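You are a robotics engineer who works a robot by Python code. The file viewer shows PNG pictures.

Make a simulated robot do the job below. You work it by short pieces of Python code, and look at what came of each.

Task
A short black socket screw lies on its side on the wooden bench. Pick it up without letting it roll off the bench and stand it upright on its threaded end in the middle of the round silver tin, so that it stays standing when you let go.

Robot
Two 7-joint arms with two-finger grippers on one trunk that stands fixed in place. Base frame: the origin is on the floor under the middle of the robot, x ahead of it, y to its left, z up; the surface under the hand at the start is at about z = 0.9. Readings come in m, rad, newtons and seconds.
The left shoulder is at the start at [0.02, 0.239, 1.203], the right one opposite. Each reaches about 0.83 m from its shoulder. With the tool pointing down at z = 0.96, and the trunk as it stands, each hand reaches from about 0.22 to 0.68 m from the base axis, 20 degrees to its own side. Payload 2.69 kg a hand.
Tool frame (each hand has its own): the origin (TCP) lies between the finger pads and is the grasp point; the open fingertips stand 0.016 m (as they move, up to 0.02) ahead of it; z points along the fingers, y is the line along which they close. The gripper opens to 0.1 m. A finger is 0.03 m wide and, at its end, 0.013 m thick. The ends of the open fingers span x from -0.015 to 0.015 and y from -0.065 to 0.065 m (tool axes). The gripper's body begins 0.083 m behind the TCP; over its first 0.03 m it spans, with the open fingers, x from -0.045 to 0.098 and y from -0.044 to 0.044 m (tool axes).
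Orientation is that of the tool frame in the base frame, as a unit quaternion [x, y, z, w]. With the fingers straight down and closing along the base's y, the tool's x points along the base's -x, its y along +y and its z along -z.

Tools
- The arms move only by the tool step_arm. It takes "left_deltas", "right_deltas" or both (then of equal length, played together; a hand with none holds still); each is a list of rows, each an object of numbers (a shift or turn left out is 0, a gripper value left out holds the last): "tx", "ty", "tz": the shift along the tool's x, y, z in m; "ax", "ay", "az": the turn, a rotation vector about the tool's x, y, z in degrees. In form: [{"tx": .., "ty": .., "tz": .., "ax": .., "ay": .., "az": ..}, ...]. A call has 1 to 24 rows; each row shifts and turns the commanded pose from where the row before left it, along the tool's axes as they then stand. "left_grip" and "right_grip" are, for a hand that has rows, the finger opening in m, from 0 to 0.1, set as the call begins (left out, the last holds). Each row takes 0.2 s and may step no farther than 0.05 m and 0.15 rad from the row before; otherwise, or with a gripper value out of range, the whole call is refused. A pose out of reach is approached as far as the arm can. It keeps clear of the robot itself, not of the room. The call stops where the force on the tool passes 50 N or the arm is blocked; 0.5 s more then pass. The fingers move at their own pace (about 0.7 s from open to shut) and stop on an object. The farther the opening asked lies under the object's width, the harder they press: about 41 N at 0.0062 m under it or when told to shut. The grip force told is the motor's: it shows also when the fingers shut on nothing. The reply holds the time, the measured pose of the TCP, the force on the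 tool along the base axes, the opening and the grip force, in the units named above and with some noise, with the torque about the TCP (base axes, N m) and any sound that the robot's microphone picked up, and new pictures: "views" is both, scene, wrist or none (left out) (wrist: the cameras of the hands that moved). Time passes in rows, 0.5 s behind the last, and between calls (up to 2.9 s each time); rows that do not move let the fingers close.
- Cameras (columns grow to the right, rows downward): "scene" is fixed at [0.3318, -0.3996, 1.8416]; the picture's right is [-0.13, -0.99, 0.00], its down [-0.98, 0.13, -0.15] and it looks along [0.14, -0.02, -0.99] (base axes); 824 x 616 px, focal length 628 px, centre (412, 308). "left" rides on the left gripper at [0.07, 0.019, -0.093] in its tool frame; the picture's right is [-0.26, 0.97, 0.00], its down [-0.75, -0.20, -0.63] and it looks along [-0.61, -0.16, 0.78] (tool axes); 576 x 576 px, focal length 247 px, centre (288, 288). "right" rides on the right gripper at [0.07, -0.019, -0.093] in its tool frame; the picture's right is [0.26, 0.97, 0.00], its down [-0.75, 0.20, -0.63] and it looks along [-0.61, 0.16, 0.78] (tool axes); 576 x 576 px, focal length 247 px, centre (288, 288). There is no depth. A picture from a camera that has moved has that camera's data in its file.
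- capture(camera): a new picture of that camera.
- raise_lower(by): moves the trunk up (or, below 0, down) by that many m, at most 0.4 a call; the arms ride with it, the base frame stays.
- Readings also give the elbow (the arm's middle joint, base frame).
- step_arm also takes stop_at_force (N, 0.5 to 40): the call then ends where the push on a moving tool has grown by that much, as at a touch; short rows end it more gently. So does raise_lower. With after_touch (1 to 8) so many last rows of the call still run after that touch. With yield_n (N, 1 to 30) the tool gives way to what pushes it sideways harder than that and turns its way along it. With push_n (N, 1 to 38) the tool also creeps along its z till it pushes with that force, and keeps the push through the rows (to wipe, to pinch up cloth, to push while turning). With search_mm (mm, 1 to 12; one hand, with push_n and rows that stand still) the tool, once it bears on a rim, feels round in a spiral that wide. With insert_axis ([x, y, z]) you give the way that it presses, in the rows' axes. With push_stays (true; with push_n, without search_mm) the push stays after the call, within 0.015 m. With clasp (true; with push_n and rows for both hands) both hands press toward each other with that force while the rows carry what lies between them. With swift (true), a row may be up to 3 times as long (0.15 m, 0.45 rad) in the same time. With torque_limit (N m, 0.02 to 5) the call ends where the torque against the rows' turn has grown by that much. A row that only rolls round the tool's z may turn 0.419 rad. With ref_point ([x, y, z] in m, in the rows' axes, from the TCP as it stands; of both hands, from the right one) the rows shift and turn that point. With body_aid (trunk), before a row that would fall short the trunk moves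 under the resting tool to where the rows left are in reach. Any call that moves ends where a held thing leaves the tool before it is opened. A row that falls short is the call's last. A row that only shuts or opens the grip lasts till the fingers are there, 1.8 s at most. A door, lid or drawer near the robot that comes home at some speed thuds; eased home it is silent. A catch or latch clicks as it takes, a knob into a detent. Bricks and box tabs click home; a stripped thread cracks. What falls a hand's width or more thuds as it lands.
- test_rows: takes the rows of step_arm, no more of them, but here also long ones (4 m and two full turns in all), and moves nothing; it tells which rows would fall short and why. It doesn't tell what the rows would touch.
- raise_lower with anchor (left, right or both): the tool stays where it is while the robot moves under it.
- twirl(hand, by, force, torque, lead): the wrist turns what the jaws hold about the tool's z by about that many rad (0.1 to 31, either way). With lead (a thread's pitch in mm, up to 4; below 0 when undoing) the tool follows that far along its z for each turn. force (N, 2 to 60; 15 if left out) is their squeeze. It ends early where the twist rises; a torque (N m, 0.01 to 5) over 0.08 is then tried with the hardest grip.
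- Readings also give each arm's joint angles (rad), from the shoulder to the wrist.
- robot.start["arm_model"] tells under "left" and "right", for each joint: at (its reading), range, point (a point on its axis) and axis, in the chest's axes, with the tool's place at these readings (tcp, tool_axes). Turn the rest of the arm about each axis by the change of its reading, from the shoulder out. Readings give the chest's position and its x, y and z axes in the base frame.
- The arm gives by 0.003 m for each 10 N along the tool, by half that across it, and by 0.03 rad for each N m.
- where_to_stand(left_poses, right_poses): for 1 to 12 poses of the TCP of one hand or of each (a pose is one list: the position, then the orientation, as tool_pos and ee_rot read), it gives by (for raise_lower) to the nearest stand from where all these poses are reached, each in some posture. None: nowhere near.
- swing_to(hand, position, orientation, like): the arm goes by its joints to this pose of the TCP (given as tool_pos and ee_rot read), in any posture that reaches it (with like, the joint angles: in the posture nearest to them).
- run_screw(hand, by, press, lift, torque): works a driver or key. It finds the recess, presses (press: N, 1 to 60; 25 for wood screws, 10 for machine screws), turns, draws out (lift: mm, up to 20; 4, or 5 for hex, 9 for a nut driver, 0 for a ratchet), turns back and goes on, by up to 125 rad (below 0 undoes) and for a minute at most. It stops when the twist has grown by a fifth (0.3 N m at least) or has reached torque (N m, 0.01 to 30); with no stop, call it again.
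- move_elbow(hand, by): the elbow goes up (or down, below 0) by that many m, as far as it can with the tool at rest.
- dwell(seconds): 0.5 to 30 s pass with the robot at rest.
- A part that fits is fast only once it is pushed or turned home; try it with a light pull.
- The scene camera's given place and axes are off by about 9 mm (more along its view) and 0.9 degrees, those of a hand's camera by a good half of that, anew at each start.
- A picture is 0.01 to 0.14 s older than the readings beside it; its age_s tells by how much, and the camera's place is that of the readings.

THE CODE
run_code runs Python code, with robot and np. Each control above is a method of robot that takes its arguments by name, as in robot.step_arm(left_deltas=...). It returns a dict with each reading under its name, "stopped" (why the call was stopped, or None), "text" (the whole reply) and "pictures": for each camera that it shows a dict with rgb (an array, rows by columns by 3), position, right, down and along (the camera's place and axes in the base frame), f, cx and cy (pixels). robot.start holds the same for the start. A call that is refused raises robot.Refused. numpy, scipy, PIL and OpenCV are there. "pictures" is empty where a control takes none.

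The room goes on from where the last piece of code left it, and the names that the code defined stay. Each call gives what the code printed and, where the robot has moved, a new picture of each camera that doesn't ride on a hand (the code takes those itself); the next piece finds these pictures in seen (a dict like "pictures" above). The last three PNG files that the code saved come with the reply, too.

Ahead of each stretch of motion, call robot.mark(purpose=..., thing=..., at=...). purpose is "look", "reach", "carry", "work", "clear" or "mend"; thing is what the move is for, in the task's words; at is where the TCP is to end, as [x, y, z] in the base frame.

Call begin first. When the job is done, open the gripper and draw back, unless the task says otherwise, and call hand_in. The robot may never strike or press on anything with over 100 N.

Request:
begin()

```text
The code runs in /workdir/runs/start0.
clock: 0.0
left_tool_pos: [0.4312, -0.0301, 1.1457]
left_ee_rot: [-0.001, 1.0, 0.001, 0.0]
left_force: [0.1, 0.1, -0.3]
left_wrist_torque: [0.02, -0.01, -0.01]
left_width: 0.1
left_finger_force: 0.0
left_joint angles: [2.1, 0.126, 1.382, 1.491, 2.086, 1.508, -1.841]
left_elbow: [0.3027, 0.2524, 1.3615]
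right_tool_pos: [0.342, -0.3611, 1.1736]
right_ee_rot: [0.0, 1.0, 0.001, -0.012]
right_force: [0.4, 0.1, 0.4]
right_wrist_torque: [-0.01, 0.0, 0.02]
right_width: 0.1001
right_finger_force: 0.1
right_joint angles: [3.0, -0.077, -0.468, 2.044, 0.154, -1.018, -0.539]
right_elbow: [0.0896, -0.2263, 1.5166]
trunk travel left (down, up): [-0.43, 0.26]
chest position: [0.0225, 0.0, 1.2029]
chest axes: [[0.9999, 0.0005, -0.0173], [-0.0005, 1.0, 0.0], [0.0173, 0.0, 0.9999]]
at 0 s; pictures: scene
```

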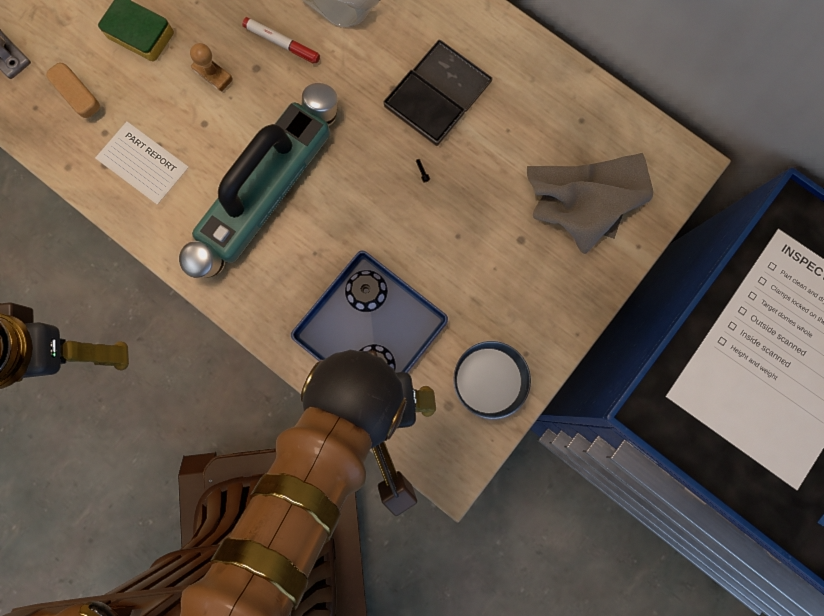

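```python
from PIL import Image
import json
print(robot.start.keys())
print(robot.start['arm_model'])
pics={}
for c in ['scene','left','right']:
    r=robot.capture(camera=c)
    pics[c]=r['pictures'][c]
    print(c,{k:v for k,v in pics[c].items() if k!='rgb'})
def crop(p,box,s,name):
    im=Image.fromarray(p['rgb']).crop(box); im=im.resize((im.width*s,im.height*s),Image.BICUBIC); im.save(name)
Image.fromarray(np.hstack([pics['left']['rgb'],pics['right']['rgb']])).save('w.png')
crop(pics['scene'],(392,140,452,200),14,'screw.png')
crop(pics['scene'],(432,320,552,440),7,'tin.png')
```

```text
dict_keys(['stopped', 'text', 'clock', 'left_tool_pos', 'left_ee_rot', 'left_force', 'left_wrist_torque', 'left_width', 'left_finger_force', 'left_joint angles', 'left_elbow', 'right_tool_pos', 'right_ee_rot', 'right_force', 'right_wrist_torque', 'right_width', 'right_finger_force', 'right_joint angles', 'right_elbow', 'trunk travel left (down, up)', 'chest position', 'chest axes', 'pictures', 'arm_model'])
{'left': {'at': [2.09893, 0.12514, 1.38248, 1.49034, 2.08602, 1.50831, -1.8408], 'range': [[-1.15192, 2.96706], [-0.40143, 2.56563], [-2.56563, 2.56563], [0.03491, 2.51327], [-2.86234, 2.86234], [-2.00713, 2.00713], [-3.00197, 3.00197]], 'point': [[-0.0008, 0.1698, 0.0004], [-0.0008, 0.2388, 0.0004], [0.0813, 0.2509, 0.0502], [0.2787, 0.2503, 0.1635], [0.3289, 0.1647, 0.1737], [0.3834, -0.0298, 0.1626], [0.3853, -0.0298, 0.1077]], 'axis': [[0.0, -1.0, 0.0], [-0.5188, 0.0, 0.8549], [-0.8482, -0.1249, -0.5148], [0.4897, 0.1857, -0.8519], [-0.2695, 0.9614, 0.0547], [0.9628, 0.268, 0.0334], [-0.0342, -0.0016, 0.9994]], 'slides': [False, False, False, False, False, False, False], 'tcp': [0.3904, -0.0295, -0.0422], 'tool_axes': [[-0.9994, -0.0013, -0.0342], [-0.0014, 1.0, 0.0016], [0.0342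, 0.0016, -0.9994]]}, 'right': {'at': [3.0004, -0.0761, -0.46845, 2.04343, 0.15324, -1.01735, -0.53948], 'range': [[-1.15192, 2.96706], [-0.40143, 2.56563], [-2.56563, 2.56563], [0.03491, 2.51327], [-2.86234, 2.86234], [-2.00713, 2.00713], [-3.00197, 3.00197]], 'point': [[-0.0008, -0.1698, 0.0004], [-0.0008, -0.2388, 0.0004], [0.0111, -0.2314, 0.0961], [0.0653, -0.2276, 0.3172], [0.1506, -0.2731, 0.2929], [0.2996, -0.3612, 0.188], [0.3002, -0.3611, 0.133]], 'axis': [[0.0, -1.0, 0.0], [0.9923, 0.0, -0.1235], [0.1232, 0.0761, 0.9895], [0.4396, 0.8897, -0.1232], [0.7361, -0.4355, -0.5182], [-0.5131, -0.8583, -0.0075], [0.0113, 0.002, -0.9999]], 'slides': [False, False, False, False, False, False, False], 'tcp': [0.3019, -0.3608, -0.017], 'tool_axes': [[-0.9999, -0.0006, -0.0113], [-0.0007, 1.0, 0.002], [0.0113, 0.002, -0.9999]]}}
scene {'position': array([ 0.3318, -0.3996,  1.8416]), 'right': array([-0.1271, -0.9919,  0.    ]), 'down': array([-0.9813,  0.1258, -0.1459]), 'along': array([ 0.1447, -0.0185, -0.9893]), 'f': 628.1, 'cx': 412.0, 'cy': 308.0, 'age_s': 0.054}
left {'position': array([ 0.3608, -0.0091,  1.2392]), 'right': array([0.2549, 0.9669, 0.001 ]), 'down': array([ 0.7513, -0.1988,  0.6293]), 'along': array([ 0.6087, -0.1596, -0.7772]), 'f': 247.3, 'cx': 288.0, 'cy': 288.0, 'age_s': 0.039}
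right {'position': array([ 0.2741, -0.3806,  1.2695]), 'right': array([-0.259 ,  0.9659,  0.0092]), 'down': array([0.7653, 0.1993, 0.6121]), 'along': array([ 0.5894,  0.1655, -0.7907]), 'f': 247.3, 'cx': 288.0, 'cy': 288.0, 'age_s': 0.038}
at 0 s; pictures: w.png, screw.png, tin.png
```

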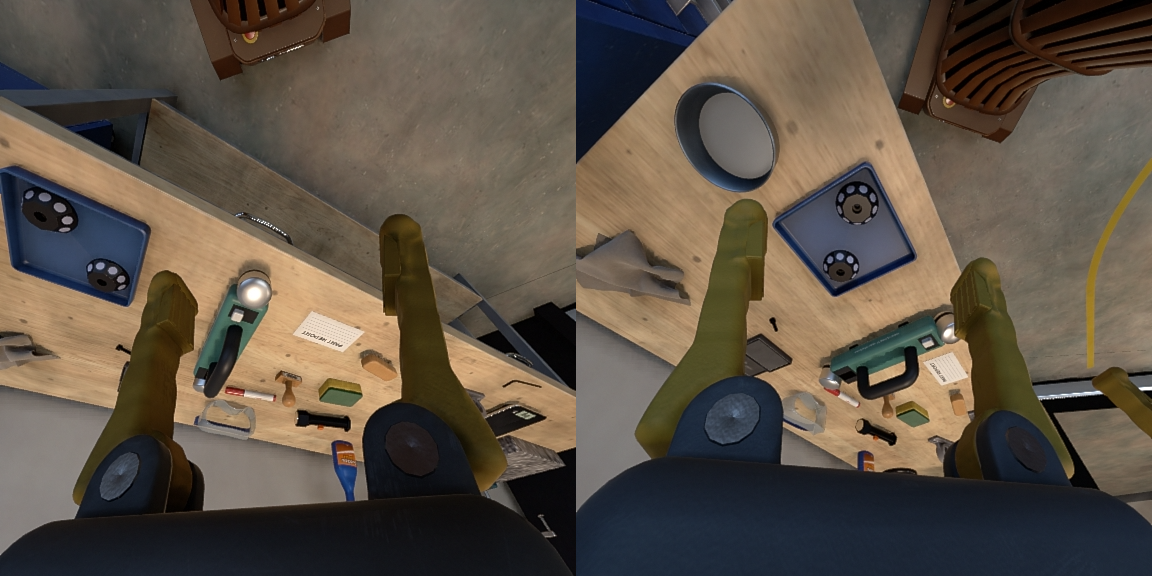

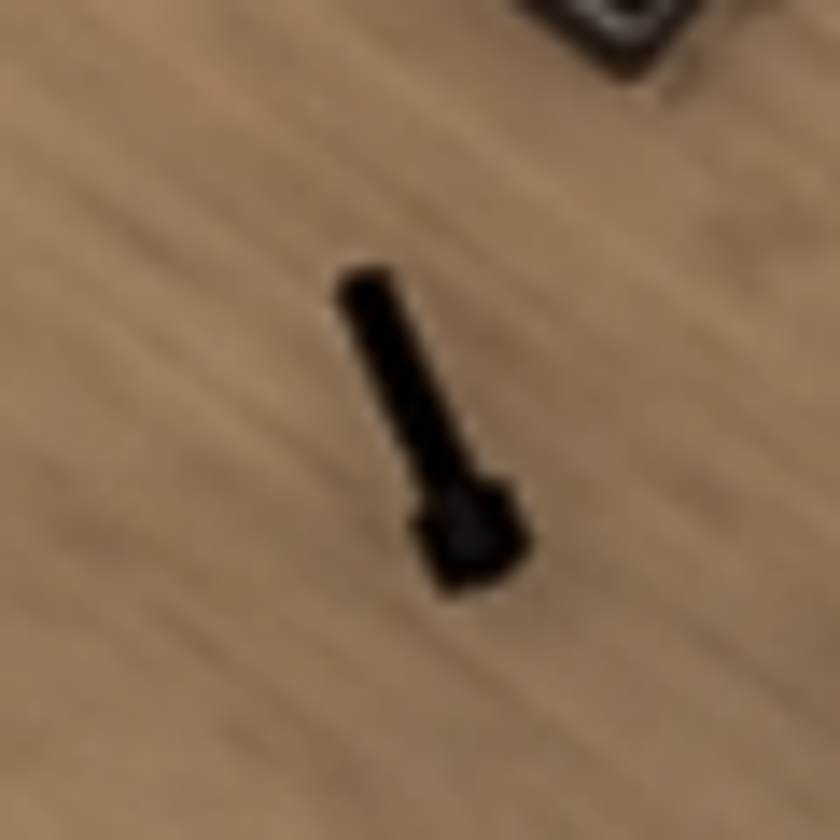

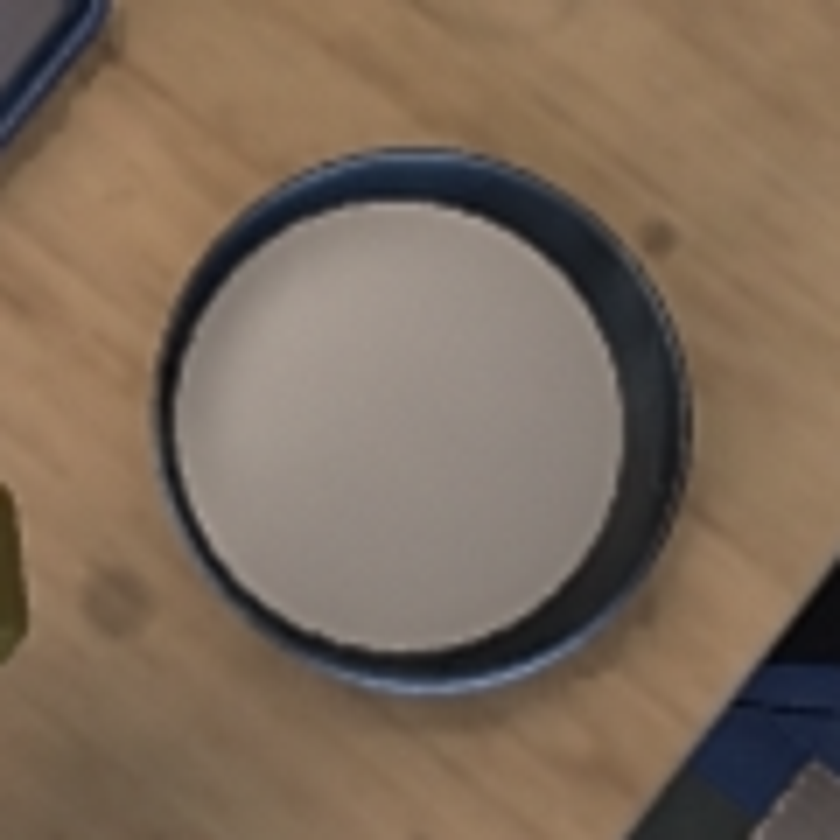

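```python
import cv2
from scipy.spatial.transform import Rotation as R
from scipy.optimize import least_squares
def ray(p,u,v):
    d=p['along']+p['right']*(u-p['cx'])/p['f']+p['down']*(v-p['cy'])/p['f']
    return d/np.linalg.norm(d)
def onz(p,u,v,z):
    d=ray(p,u,v); return p['position']+d*(z-p['position'][2])/d[2]
def proj(p,X):
    X=np.atleast_2d(X)-p['position']
    z=X@p['along']
    return np.stack([p['cx']+p['f']*(X@p['right'])/z,p['cy']+p['f']*(X@p['down'])/z],1)
def tri(obs):
    A=np.zeros((3,3));b=np.zeros(3)
    for p,u,v in obs:
        d=ray(p,u,v);M=np.eye(3)-np.outer(d,d);A+=M;b+=M@p['position']
    X=np.linalg.solve(A,b)
    return X,[np.round(proj(p,X)[0]-(u,v),1) for p,u,v in obs]
np.set_printoptions(precision=4,suppress=True)
S=pics['scene'];Rr=pics['right'];L=pics['left']
tip=(392+360/14,140+270/14); head=(392+490/14,140+582/14)
a=onz(S,*tip,0.903);b=onz(S,*head,0.905);print(a,b,np.linalg.norm(a-b))
crop(Rr,(80,60,230,210),6,'tinR.png')
crop(Rr,(177,304,217,344),20,'screwR.png')
Image.fromarray(Rr['rgb']).resize((1152,1152),Image.BICUBIC).save('R.png')
```

```text
[ 0.7013 -0.4559  0.903 ] [ 0.6627 -0.4655  0.905 ] 0.03979038404753807
at 0 s; pictures: tinR.png, screwR.png, R.png
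```

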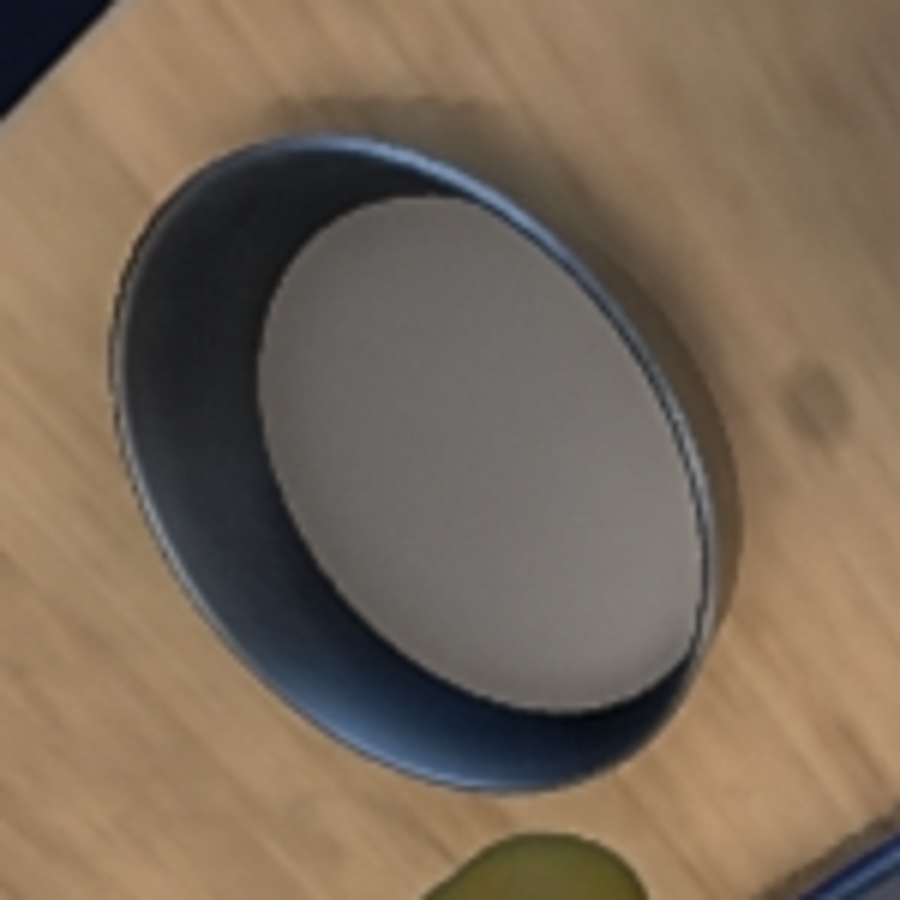

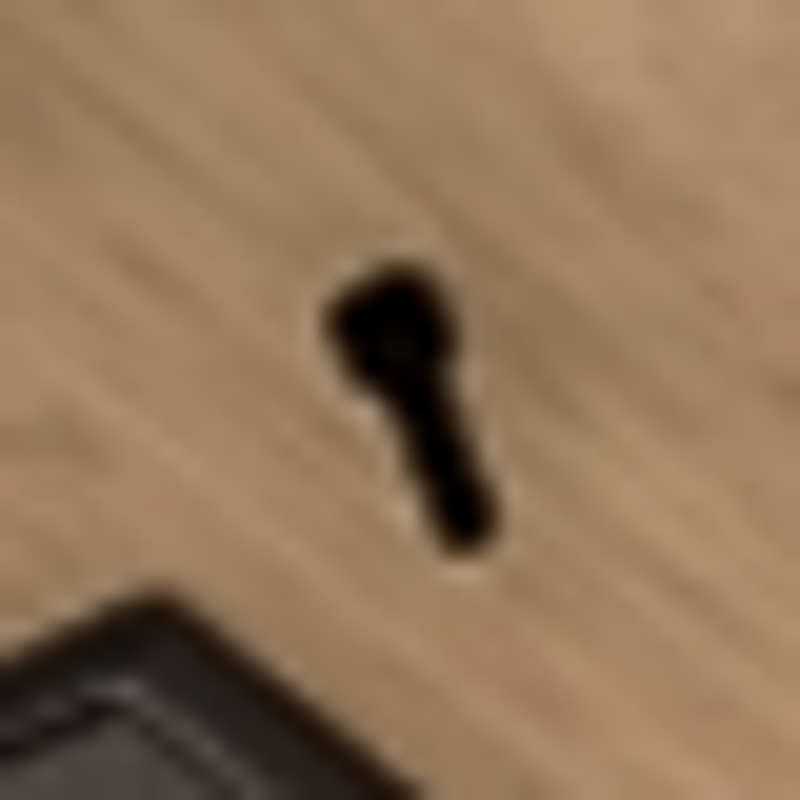

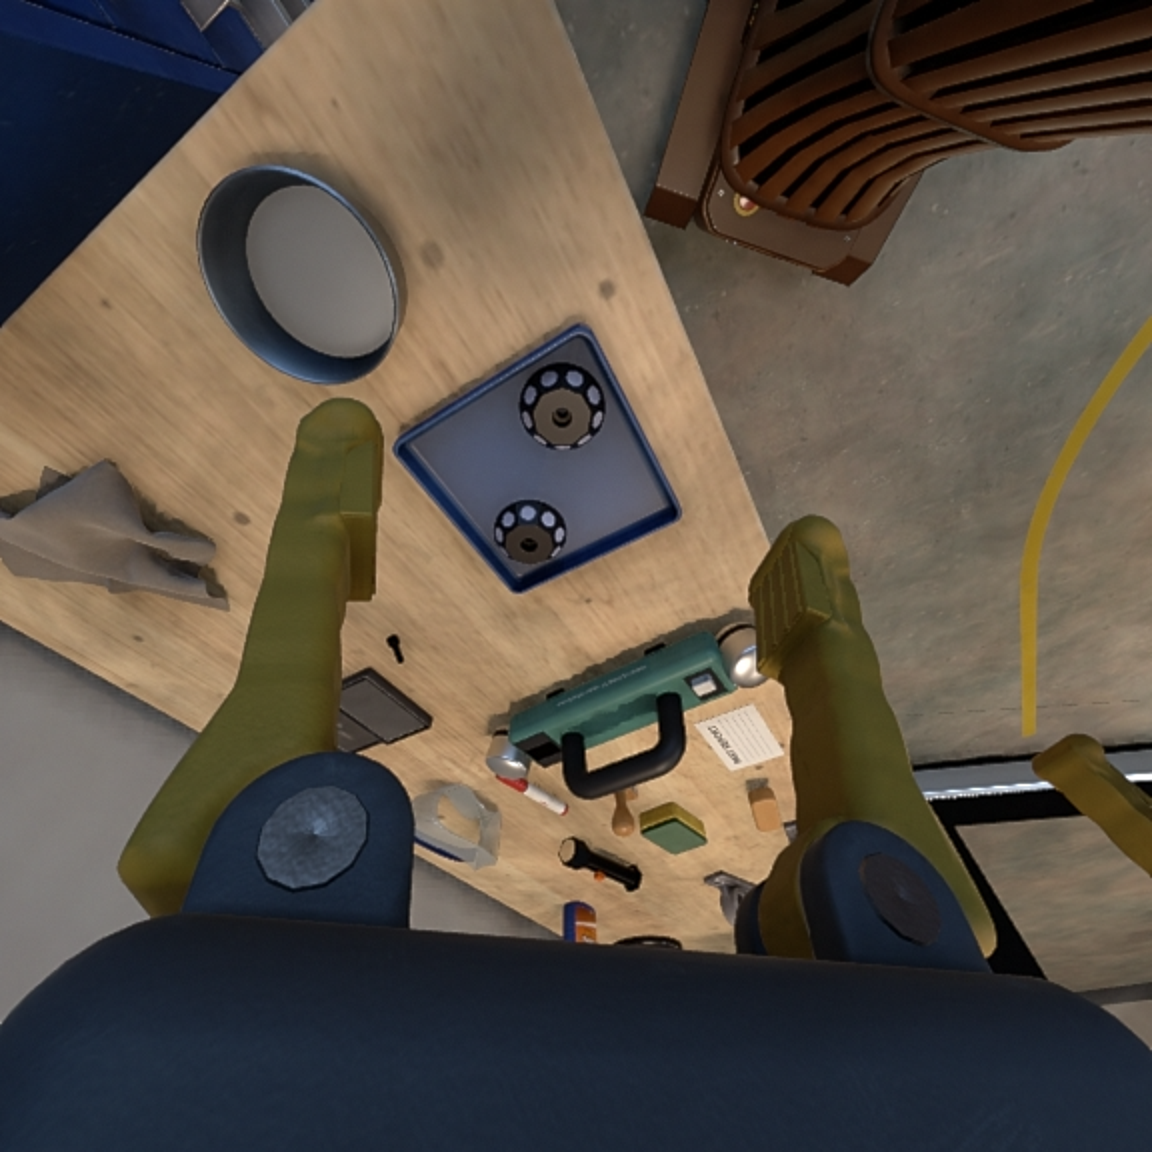

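```python
tipR=(177+470/20,304+555/20); headR=(177+368/20,304+275/20)
print(tri([(S,*tip),(Rr,*tipR)]));print(tri([(S,*head),(Rr,*headR)]))
# knots
print('knot',tri([(S,432+117/7,320+602/7),(Rr,80+817/6,60+403/6)]))
print('knot2',tri([(S,432+657/7,320+236/7),(Rr,105/2,303/2)]))
print('knot3',tri([(S,521,240.5),(Rr,242/2,519/2)]))
rimS=np.array([(420,147),(692,420),(425,697),(152,420),(230,225),(612,225),(615,615),(232,615)])/7+(432,320)
flS=np.array([(400,201),(624,425),(400,652),(176,425),(242,267),(558,267),(558,585),(242,585)])/7+(432,320)
rimR=np.array([(320,133),(110,370),(500,795),(720,560),(150,215),(550,235),(665,385),(200,612),(350,750),(660,725)])/6+(80,60)
flR=np.array([(420,196),(258,380),(560,714),(300,255),(300,540),(420,665),(680,665)])/6+(80,60)
def fitc(obs,x0):
    def f(x):
        r=[]
        for p,pts in obs:
            for u,v in pts:
                X=onz(p,u,v,x[2]); r.append(np.hypot(X[0]-x[0],X[1]-x[1])-x[3])
        return np.array(r)
    s=least_squares(f,x0);return s.x,np.abs(s.fun).max()
print(fitc([(S,rimS),(Rr,rimR)],[.35,-.52,.94,.055]))
print(fitc([(S,flS),(Rr,flR)],[.35,-.52,.90,.05]))
for z in [.89,.9,.91,.92,.93,.94,.95]:
  out=[]
  for p,pts in [(S,rimS),(Rr,rimR),(S,flS),(Rr,flR)]:
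    P=np.array([onz(p,u,v,z)[:2] for u,v in pts])
    s=least_squares(lambda x:np.hypot(*(P-x[:2]).T)-x[2],[.35,-.52,.05]);out.append(s.x)
  print(z,*out)
```

```text
(array([ 0.6971, -0.4545,  0.9141]), [array([-0.5, -0. ]), array([-0.4, -0.1])])
(array([ 0.66  , -0.4654,  0.9124]), [array([0.3, 0. ]), array([0.2, 0.1])])
knot (array([ 0.3188, -0.449 ,  0.9424]), [array([-0.9, -0.7]), array([-1. , -1.5])])
knot2 (array([ 0.366 , -0.556 ,  1.0338]), [array([3.5, 4.5]), array([7.1, 9.2])])
knot3 (array([ 0.5508, -0.5923,  0.9128]), [array([-1.5, -0.7]), array([-1.5, -0.9])])
(array([ 0.349 , -0.5132,  0.9585,  0.0528]), np.float64(0.004700573394314261))
(array([ 0.3487, -0.5126,  0.9237,  0.0458]), np.float64(0.004514400881106002))
0.89 [ 0.3472 -0.5235  0.0585] [ 0.3686 -0.5409  0.063 ] [ 0.3465 -0.5186  0.0481] [ 0.3596 -0.5249  0.0488]
0.9 [ 0.347  -0.5222  0.0579] [ 0.3661 -0.5367  0.0613] [ 0.3464 -0.5173  0.0476] [ 0.3573 -0.5211  0.0475]
0.91 [ 0.3469 -0.5209  0.0573] [ 0.3636 -0.5325  0.0597] [ 0.3462 -0.5161  0.0471] [ 0.3551 -0.5173  0.0462]
0.92 [ 0.3467 -0.5195  0.0567] [ 0.3611 -0.5283  0.058 ] [ 0.3461 -0.5148  0.0466] [ 0.3528 -0.5135  0.0449]
0.93 [ 0.3465 -0.5182  0.0561] [ 0.3587 -0.524   0.0563] [ 0.3459 -0.5136  0.0461] [ 0.3506 -0.5097  0.0437]
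0.94 [ 0.3464 -0.5169  0.0554] [ 0.3562 -0.5198  0.0547] [ 0.3458 -0.5123  0.0456] [ 0.3483 -0.5059  0.0424]
0.95 [ 0.3462 -0.5156  0.0548] [ 0.3537 -0.5156  0.053 ] [ 0.3456 -0.5111  0.0451] [ 0.3461 -0.5021  0.0411]
at 0 s; pictures: none, as the robot has not moved
```

```python
crop(S,(0,290,150,410),7,'a.png')
im=Image.new('RGB',(1400,1000))
im.paste(Image.fromarray(Rr['rgb']).crop((125,190,205,315)).resize((640,1000),Image.BICUBIC),(0,0))
im.paste(Image.fromarray(Rr['rgb']).crop((360,245,455,370)).resize((760,1000),Image.BICUBIC),(640,0))
im=Image.fromarray((255*(np.array(im)/255.)**0.6).astype('uint8'));im.save('b.png')
im=Image.new('RGB',(1400,1000))
im.paste(Image.fromarray(L['rgb']).crop((125,260,205,385)).resize((640,1000),Image.BICUBIC),(0,0))
im.paste(Image.fromarray(L['rgb']).crop((360,205,455,330)).resize((760,1000),Image.BICUBIC),(640,0))
im=Image.fromarray((255*(np.array(im)/255.)**0.6).astype('uint8'));im.save('c.png')
```

```text
at 0 s; pictures: a.png, b.png, c.png
```

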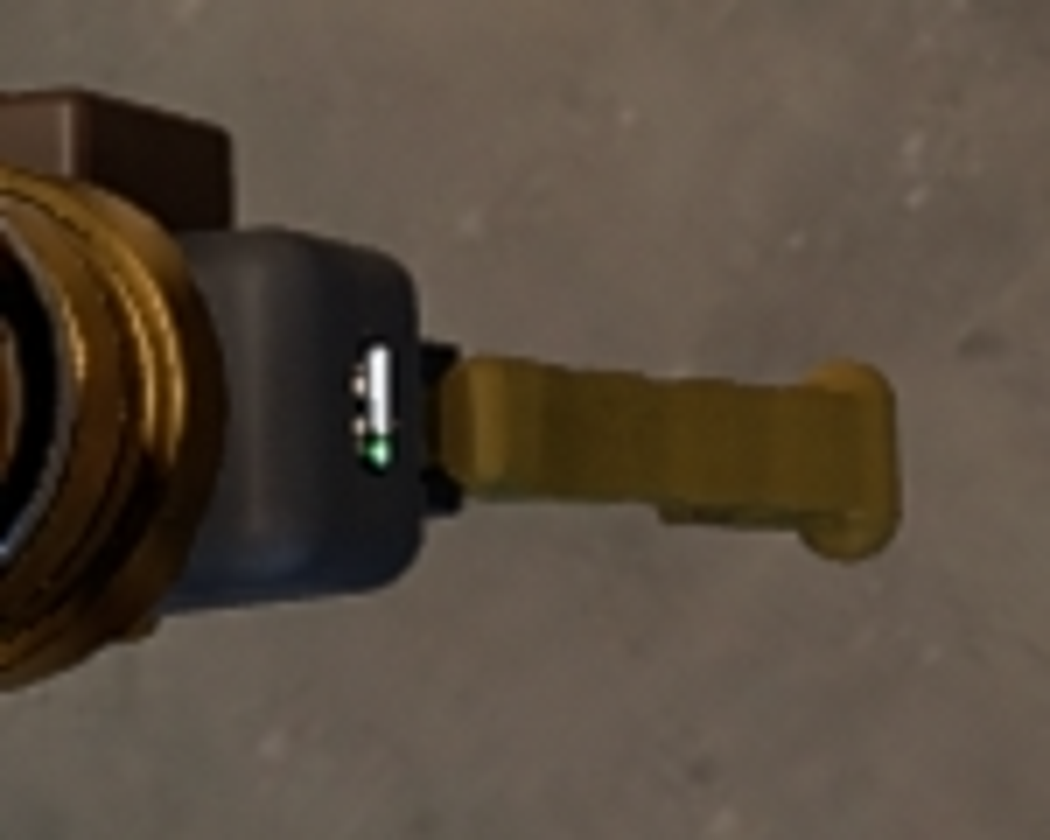

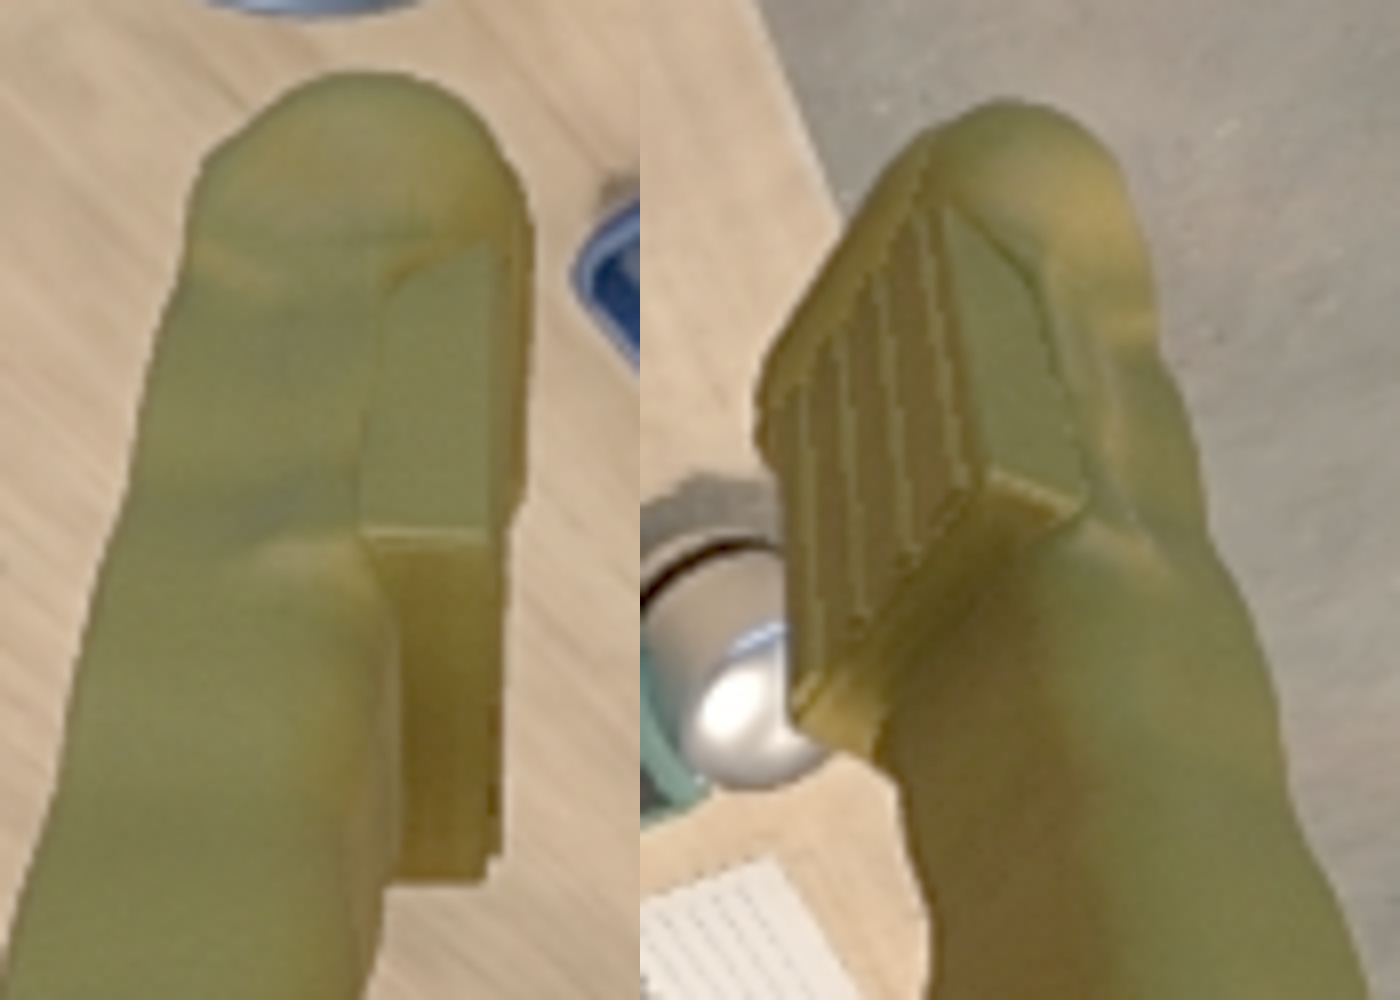

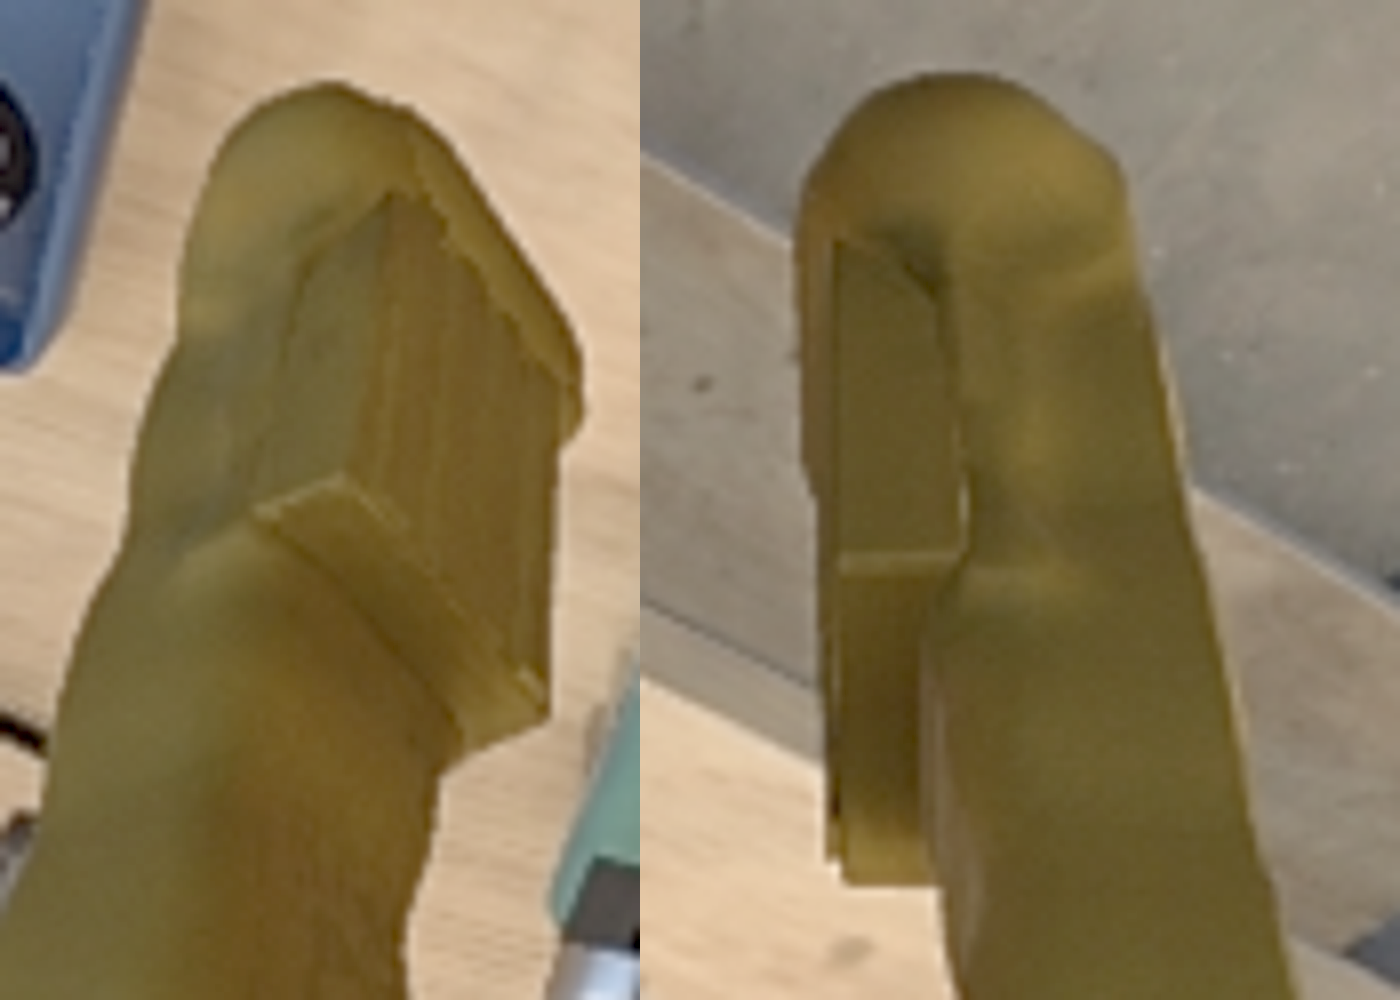

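```python
st=robot.start
def pose(r,h='right'): return np.array(r[h+'_tool_pos']),R.from_quat(r[h+'_ee_rot'])
r0=robot.capture(camera='right'); print(r0.keys())
p0,R0=pose(st)
def camtool(p,pos,Rot):
    return dict(position=Rot.inv().apply(p['position']-pos),right=Rot.inv().apply(p['right']),down=Rot.inv().apply(p['down']),along=Rot.inv().apply(p['along']),f=p['f'],cx=p['cx'],cy=p['cy'])
CT=camtool(Rr,p0,R0);print(CT)
def ony(p,u,v,y):
    d=ray(p,u,v); return p['position']+d*(y-p['position'][1])/d[1]
for q in [(945,205),(985,475),(795,715),(775,400),(930,130),(760,385),(757,430),(850,240)]:
    print(q,ony(CT,360+(q[0]-640)/8,245+q[1]/8,0.05))
pl,Rl=pose(st,'left');CL=camtool(L,pl,Rl)
for q in [(395,195),(345,475),(550,715),(560,385),(410,110),(582,370),(582,420),(500,220)]:
    print(q,ony(CL,125+(q[0])/8,260+q[1]/8,-0.05))
AM=st['arm_model']['right']
def fk(q,chest=None,full=False):
    cp=np.array(st['chest position']) if chest is None else chest
    CA=np.array(st['chest axes']).T
    Rm=np.eye(3);t=np.zeros(3);pts=[]
    for i in range(7):
        a=np.array(AM['axis'][i]);a/=np.linalg.norm(a);c=np.array(AM['point'][i])
        pts.append(cp+CA@(Rm@c+t))
        Ri=R.from_rotvec(a*(q[i]-AM['at'][i])).as_matrix()
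        t=Rm@(c-Ri@c)+t;Rm=Rm@Ri
    P=cp+CA@(Rm@np.array(AM['tcp'])+t);M=CA@Rm@np.array(AM['tool_axes']).T
    return (P,R.from_matrix(M),np.array(pts)) if full else (P,R.from_matrix(M))
q0=np.array(st['right_joint angles'])
P,M,pts=fk(q0,full=True);print(P,M.as_quat(),pts)
```

```text
dict_keys(['stopped', 'text', 'taken', 'pictures'])
{'position': array([ 0.0702, -0.0193, -0.0943]), 'right': array([ 0.2591,  0.9659, -0.0011]), 'down': array([-0.7504,  0.2005, -0.6299]), 'along': array([-0.6082,  0.1639,  0.7767]), 'f': 247.3, 'cx': 288.0, 'cy': 288.0}
(945, 205) [0.0176 0.05   0.0038]
(985, 475) [ 0.0108  0.05   -0.0131]
(795, 715) [-0.0109  0.05   -0.0126]
(775, 400) [-0.0018  0.05    0.0074]
(930, 130) [0.0194 0.05   0.0093]
(760, 385) [-0.0025  0.05    0.0099]
(757, 430) [-0.0044  0.05    0.0073]
(850, 240) [0.0101 0.05   0.0102]
(395, 195) [ 0.0137 -0.05   -0.0006]
(345, 475) [ 0.0074 -0.05   -0.0177]
(550, 715) [-0.0153 -0.05   -0.0172]
(560, 385) [-0.005 -0.05   0.002]
(410, 110) [ 0.0158 -0.05    0.0052]
(582, 370) [-0.0064 -0.05    0.0048]
(582, 420) [-0.0082 -0.05    0.0018]
(500, 220) [ 0.0057 -0.05    0.0066]
[ 0.3241 -0.3602  1.1805] [-0.0004  1.      0.0012 -0.0036] [[ 0.0218 -0.1698  1.2033]
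 [ 0.0218 -0.2388  1.2033]
 [ 0.0354 -0.2313  1.2988]
 [ 0.0935 -0.2273  1.5189]
 [ 0.1784 -0.2727  1.4931]
 [ 0.3256 -0.3607  1.3855]
 [ 0.3252 -0.3606  1.3305]]
at 0 s; pictures: none, as the robot has not moved
```

```python
def Rlean(yaw,a):
    # tool down (x -> -x base), leaned so z points toward heading yaw by a degrees
    return R.from_euler('z',yaw,degrees=True)*R.from_euler('y',-a,degrees=True)*R.from_quat([0,1,0,0])
def rows_from(poses,p,Rm):
    rows=[]
    for P,Q in poses:
        t=Rm.inv().apply(P-p);w=(Rm.inv()*Q).as_rotvec(degrees=True)
        rows.append(dict(tx=float(t[0]),ty=float(t[1]),tz=float(t[2]),ax=float(w[0]),ay=float(w[1]),az=float(w[2])))
        p,Rm=P,Q
    return rows
def line(p,Rm,P,Q,n,ease=True):
    w=(Q*Rm.inv()).as_rotvec();out=[]
    for i in range(1,n+1):
        s=i/n
        if ease: s=0.5*s+0.5*(3*s*s-2*s**3)
        out.append((p+(P-p)*s,R.from_rotvec(w*s)*Rm))
    return out
Rg=Rlean(15.5,40);print(Rg.as_matrix())
Ht=np.array([0.008,0,0.014])
Hw=np.array([0.666,-0.464,0.911])
Pg=Hw-Rg.apply(Ht);print(Pg)
Ppre=Pg+np.array([-0.02,-0.005,0.06])
base=line(p0,R0,Ppre,Rg,4,False)+[(Pg,Rg),(Pg+[0,0,0.05],Rg)]
print(robot.test_rows(right_deltas=rows_from(base,p0,R0))['text'])
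for yaw in [15,45,75,105,135,165,195,-15,-45,-75,-105,-135]:
    Rp=Rlean(yaw,-45.5);Pp=np.array([0.352,-0.518,0.94])-Rp.apply(Ht)
    ps=base+line(Pg+[0,0,0.05],Rg,Pp+[0,0,0.06],Rp,10,False)+[(Pp,Rp)]
    print(yaw,Rp.apply([0,0,1]),robot.test_rows(right_deltas=rows_from(ps,p0,R0))['text'])
```

```text
[[-0.7382 -0.2672  0.6194]
 [-0.2047  0.9636  0.1718]
 [-0.6428  0.     -0.766 ]]
[ 0.6632 -0.4648  0.9269]
every row is in reach
15 [-0.6889 -0.1846 -0.7009] every row is in reach
45 [-0.5043 -0.5043 -0.7009] every row is in reach
75 [-0.1846 -0.6889 -0.7009] every row is in reach
105 [ 0.1846 -0.6889 -0.7009] every row is in reach
135 [ 0.5043 -0.5043 -0.7009] every row is in reach
165 [ 0.6889 -0.1846 -0.7009] every row is in reach
195 [ 0.6889  0.1846 -0.7009] right hand would fall short: row 13, 14, 15, 16, 17 (row 13: joint 1, 7 at its end (1 is at the shoulder); short by 0.006 m and 0.052 rad; another posture of the arm reaches the last pose; with body_aid the robot looks for a place from which the rows are in reach)
-15 [-0.6889  0.1846 -0.7009] every row is in reach
-45 [-0.5043  0.5043 -0.7009] every row is in reach
-75 [-0.1846  0.6889 -0.7009] every row is in reach
-105 [ 0.1846  0.6889 -0.7009] every row is in reach
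-135 [ 0.5043  0.5043 -0.7009] every row is in reach
at 0 s; pictures: scene
```

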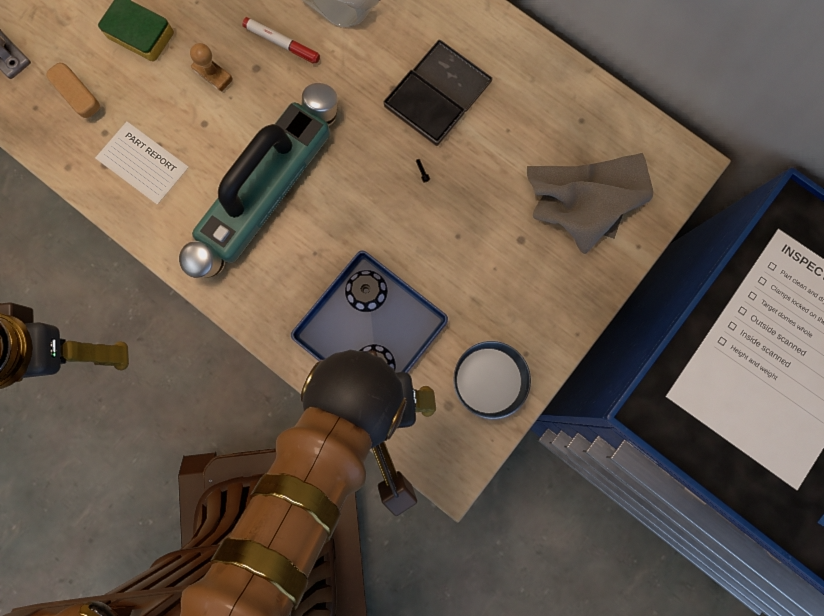

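```python
log=[]
def rec(r,name):
    p,Q=pose(r);pic=r['pictures'].get('right')
    log.append(dict(name=name,p=p,Q=Q,pic=pic,w=r['right_width'],q=r['right_joint angles'],r=r))
    print(name,'stopped:',r['stopped'],'pos',p,'quat',Q.as_quat(),'w',r['right_width'],'ff',r['right_finger_force'],'F',r['right_force'],'T',r['right_wrist_torque'],'q',r['right_joint angles'],'elbow',r['right_elbow'],'chest',r['chest position'])
    return p,Q,pic
log.append(dict(name='start',p=p0,Q=R0,pic=Rr,w=0.1,q=q0))
P1=np.array([0.628,-0.462,1.01]);R1=Rlean(13,33)
robot.mark(purpose='reach',thing='black socket screw',at=[float(x) for x in Pg])
r=robot.step_arm(right_deltas=rows_from(line(p0,R0,P1,R1,11),p0,R0),right_grip=0.03,views='wrist')
cmd=(P1,R1)
p,Q,pic=rec(r,'way1')
print(p-P1,(Q*R1.inv()).as_rotvec(degrees=True))
pic=robot.capture(camera='right')['pictures']['right'];log[-1]['pic2']=pic
Image.fromarray(pic['rgb']).resize((1152,1152),Image.BICUBIC).save('R.png')
L1=robot.capture(camera='left')['pictures']['left']
Image.fromarray(L1['rgb']).resize((1152,1152),Image.BICUBIC).save('L.png')
```

```text
way1 stopped: None pos [ 0.6295 -0.4609  1.0117] quat [-0.11    0.9521  0.035   0.283 ] w 0.0301 ff 0.0 F [-0.2, 0.4, -0.5] T [-0.01, 0.02, -0.02] q [2.225, 0.574, -0.021, 1.236, 0.194, -0.473, -0.941] elbow [0.2495, -0.4145, 1.3478] chest [0.0224, 0.0, 1.2029]
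[0.0015 0.0011 0.0017] [ 0.2763 -0.0796  0.2565]
at 4 s; pictures: scene, R.png, L.png
```

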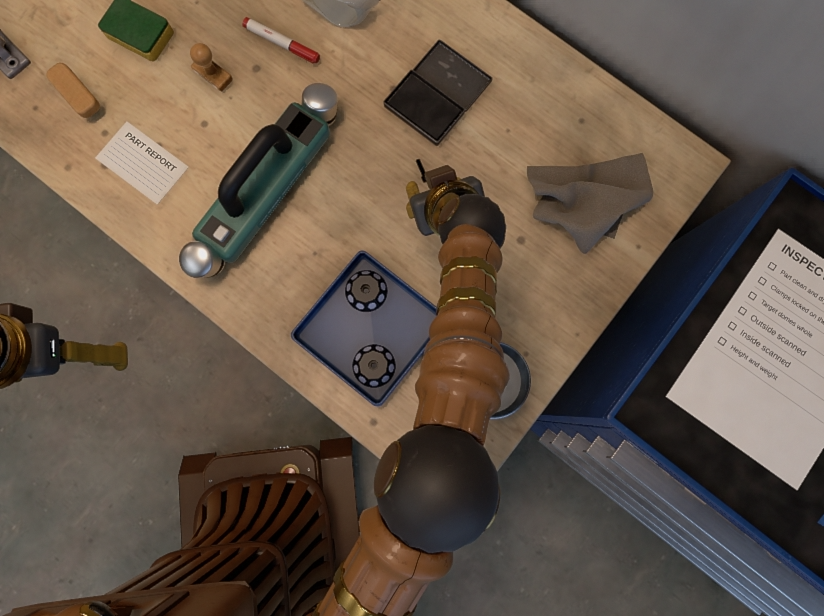

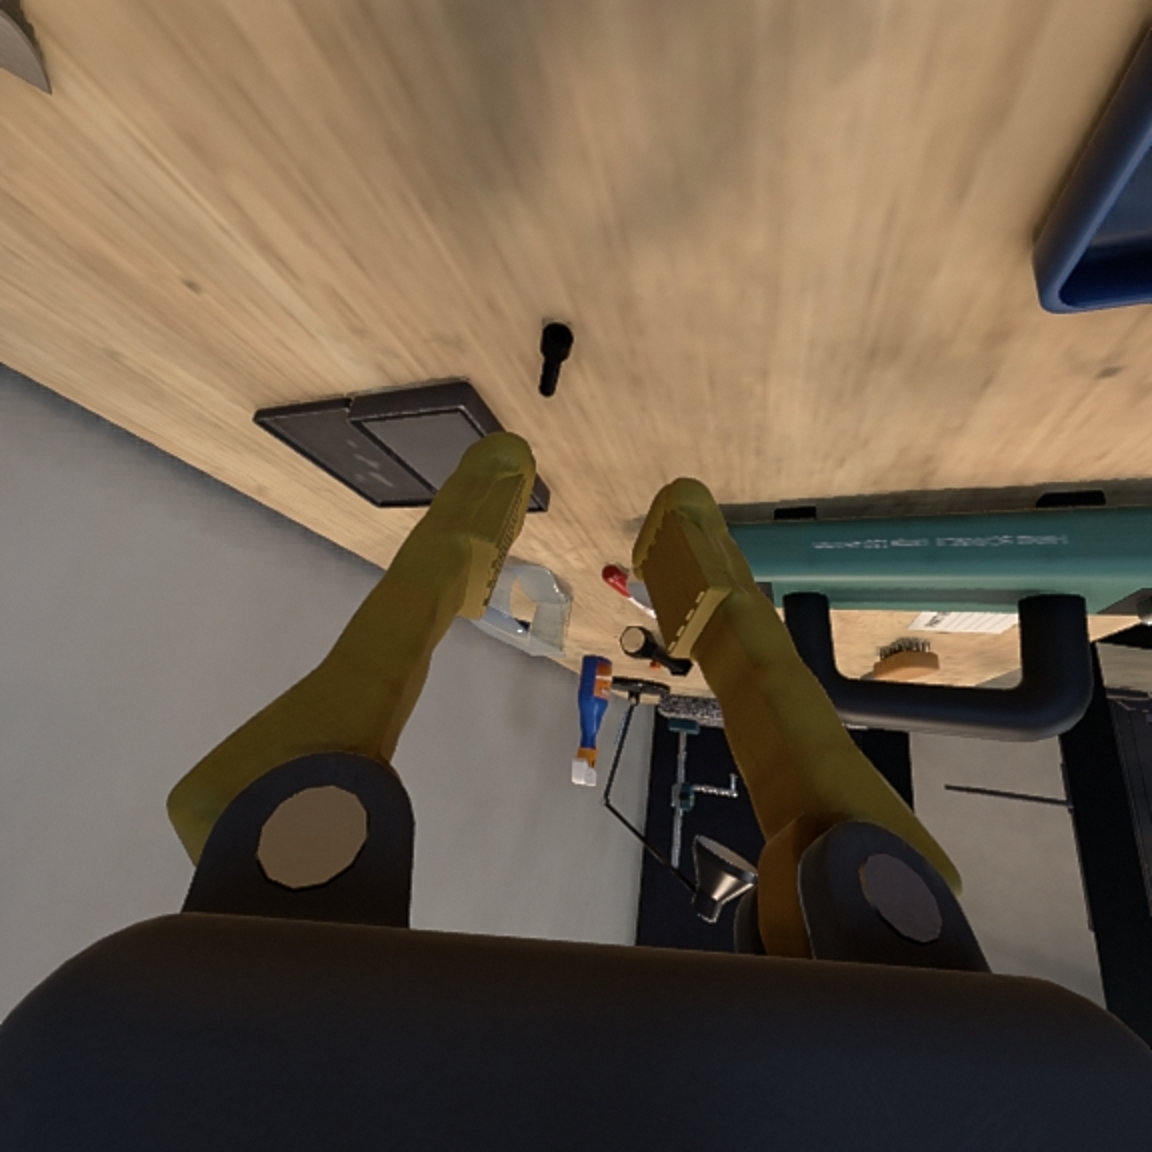

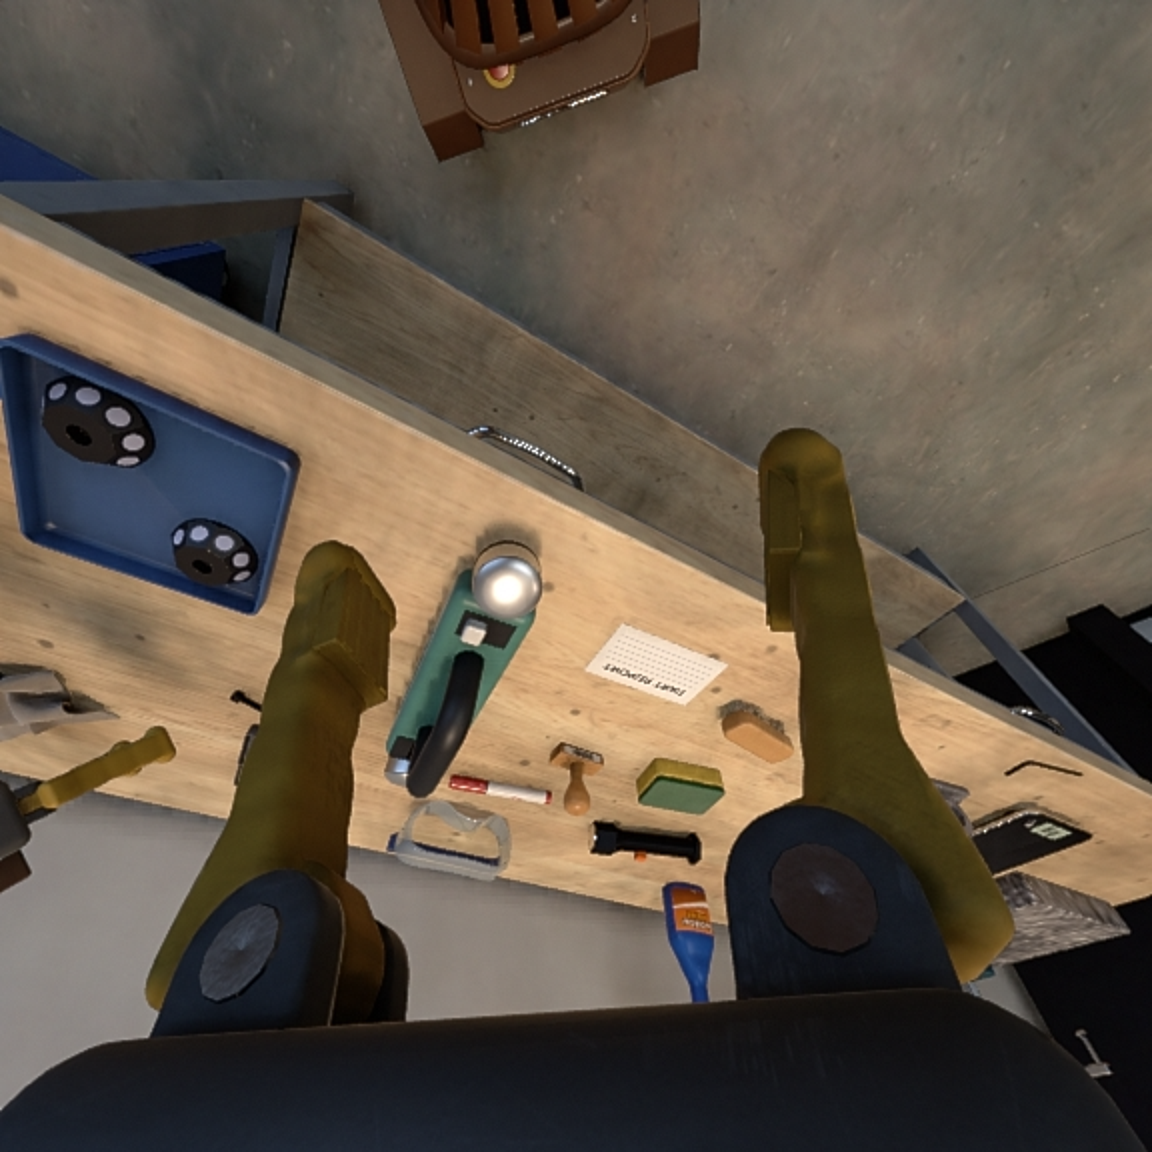

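```python
def avgcap(c,n=6):
    ps=[robot.capture(camera=c)['pictures'][c] for i in range(n)]
    o=dict(ps[-1]);o['rgbf']=np.mean([x['rgb'].astype(float) for x in ps],0);o['rgb']=o['rgbf'].round().astype('uint8')
    for k in ['position','right','down','along']: o[k]=np.mean([x[k] for x in ps],0)
    o['sd']=np.std([x['position'] for x in ps],0)
    return o
def gcrop(p,box,s,name,g=0.55):
    a=p.get('rgbf',p['rgb'].astype(float))[box[1]:box[3],box[0]:box[2]]
    a=cv2.resize(a,None,fx=s,fy=s,interpolation=cv2.INTER_CUBIC)
    a=(255*(np.clip(a,0,255)/255)**g).astype('uint8')
    if name: Image.fromarray(a).save(name)
    return a
W1=avgcap('right');print(W1['sd'],W1['position']);log[-1]['pic']=W1
gcrop(W1,(210,205,390,345),7,'a.png')
gcrop(W1,(253,155,303,205),18,'b.png')
L1=avgcap('left')
gcrop(L1,(0,330,140,440),8,'c.png')
```

```text
[0. 0. 0.] [ 0.5262 -0.5043  1.0503]
at 4 s; pictures: a.png, b.png, c.png
```

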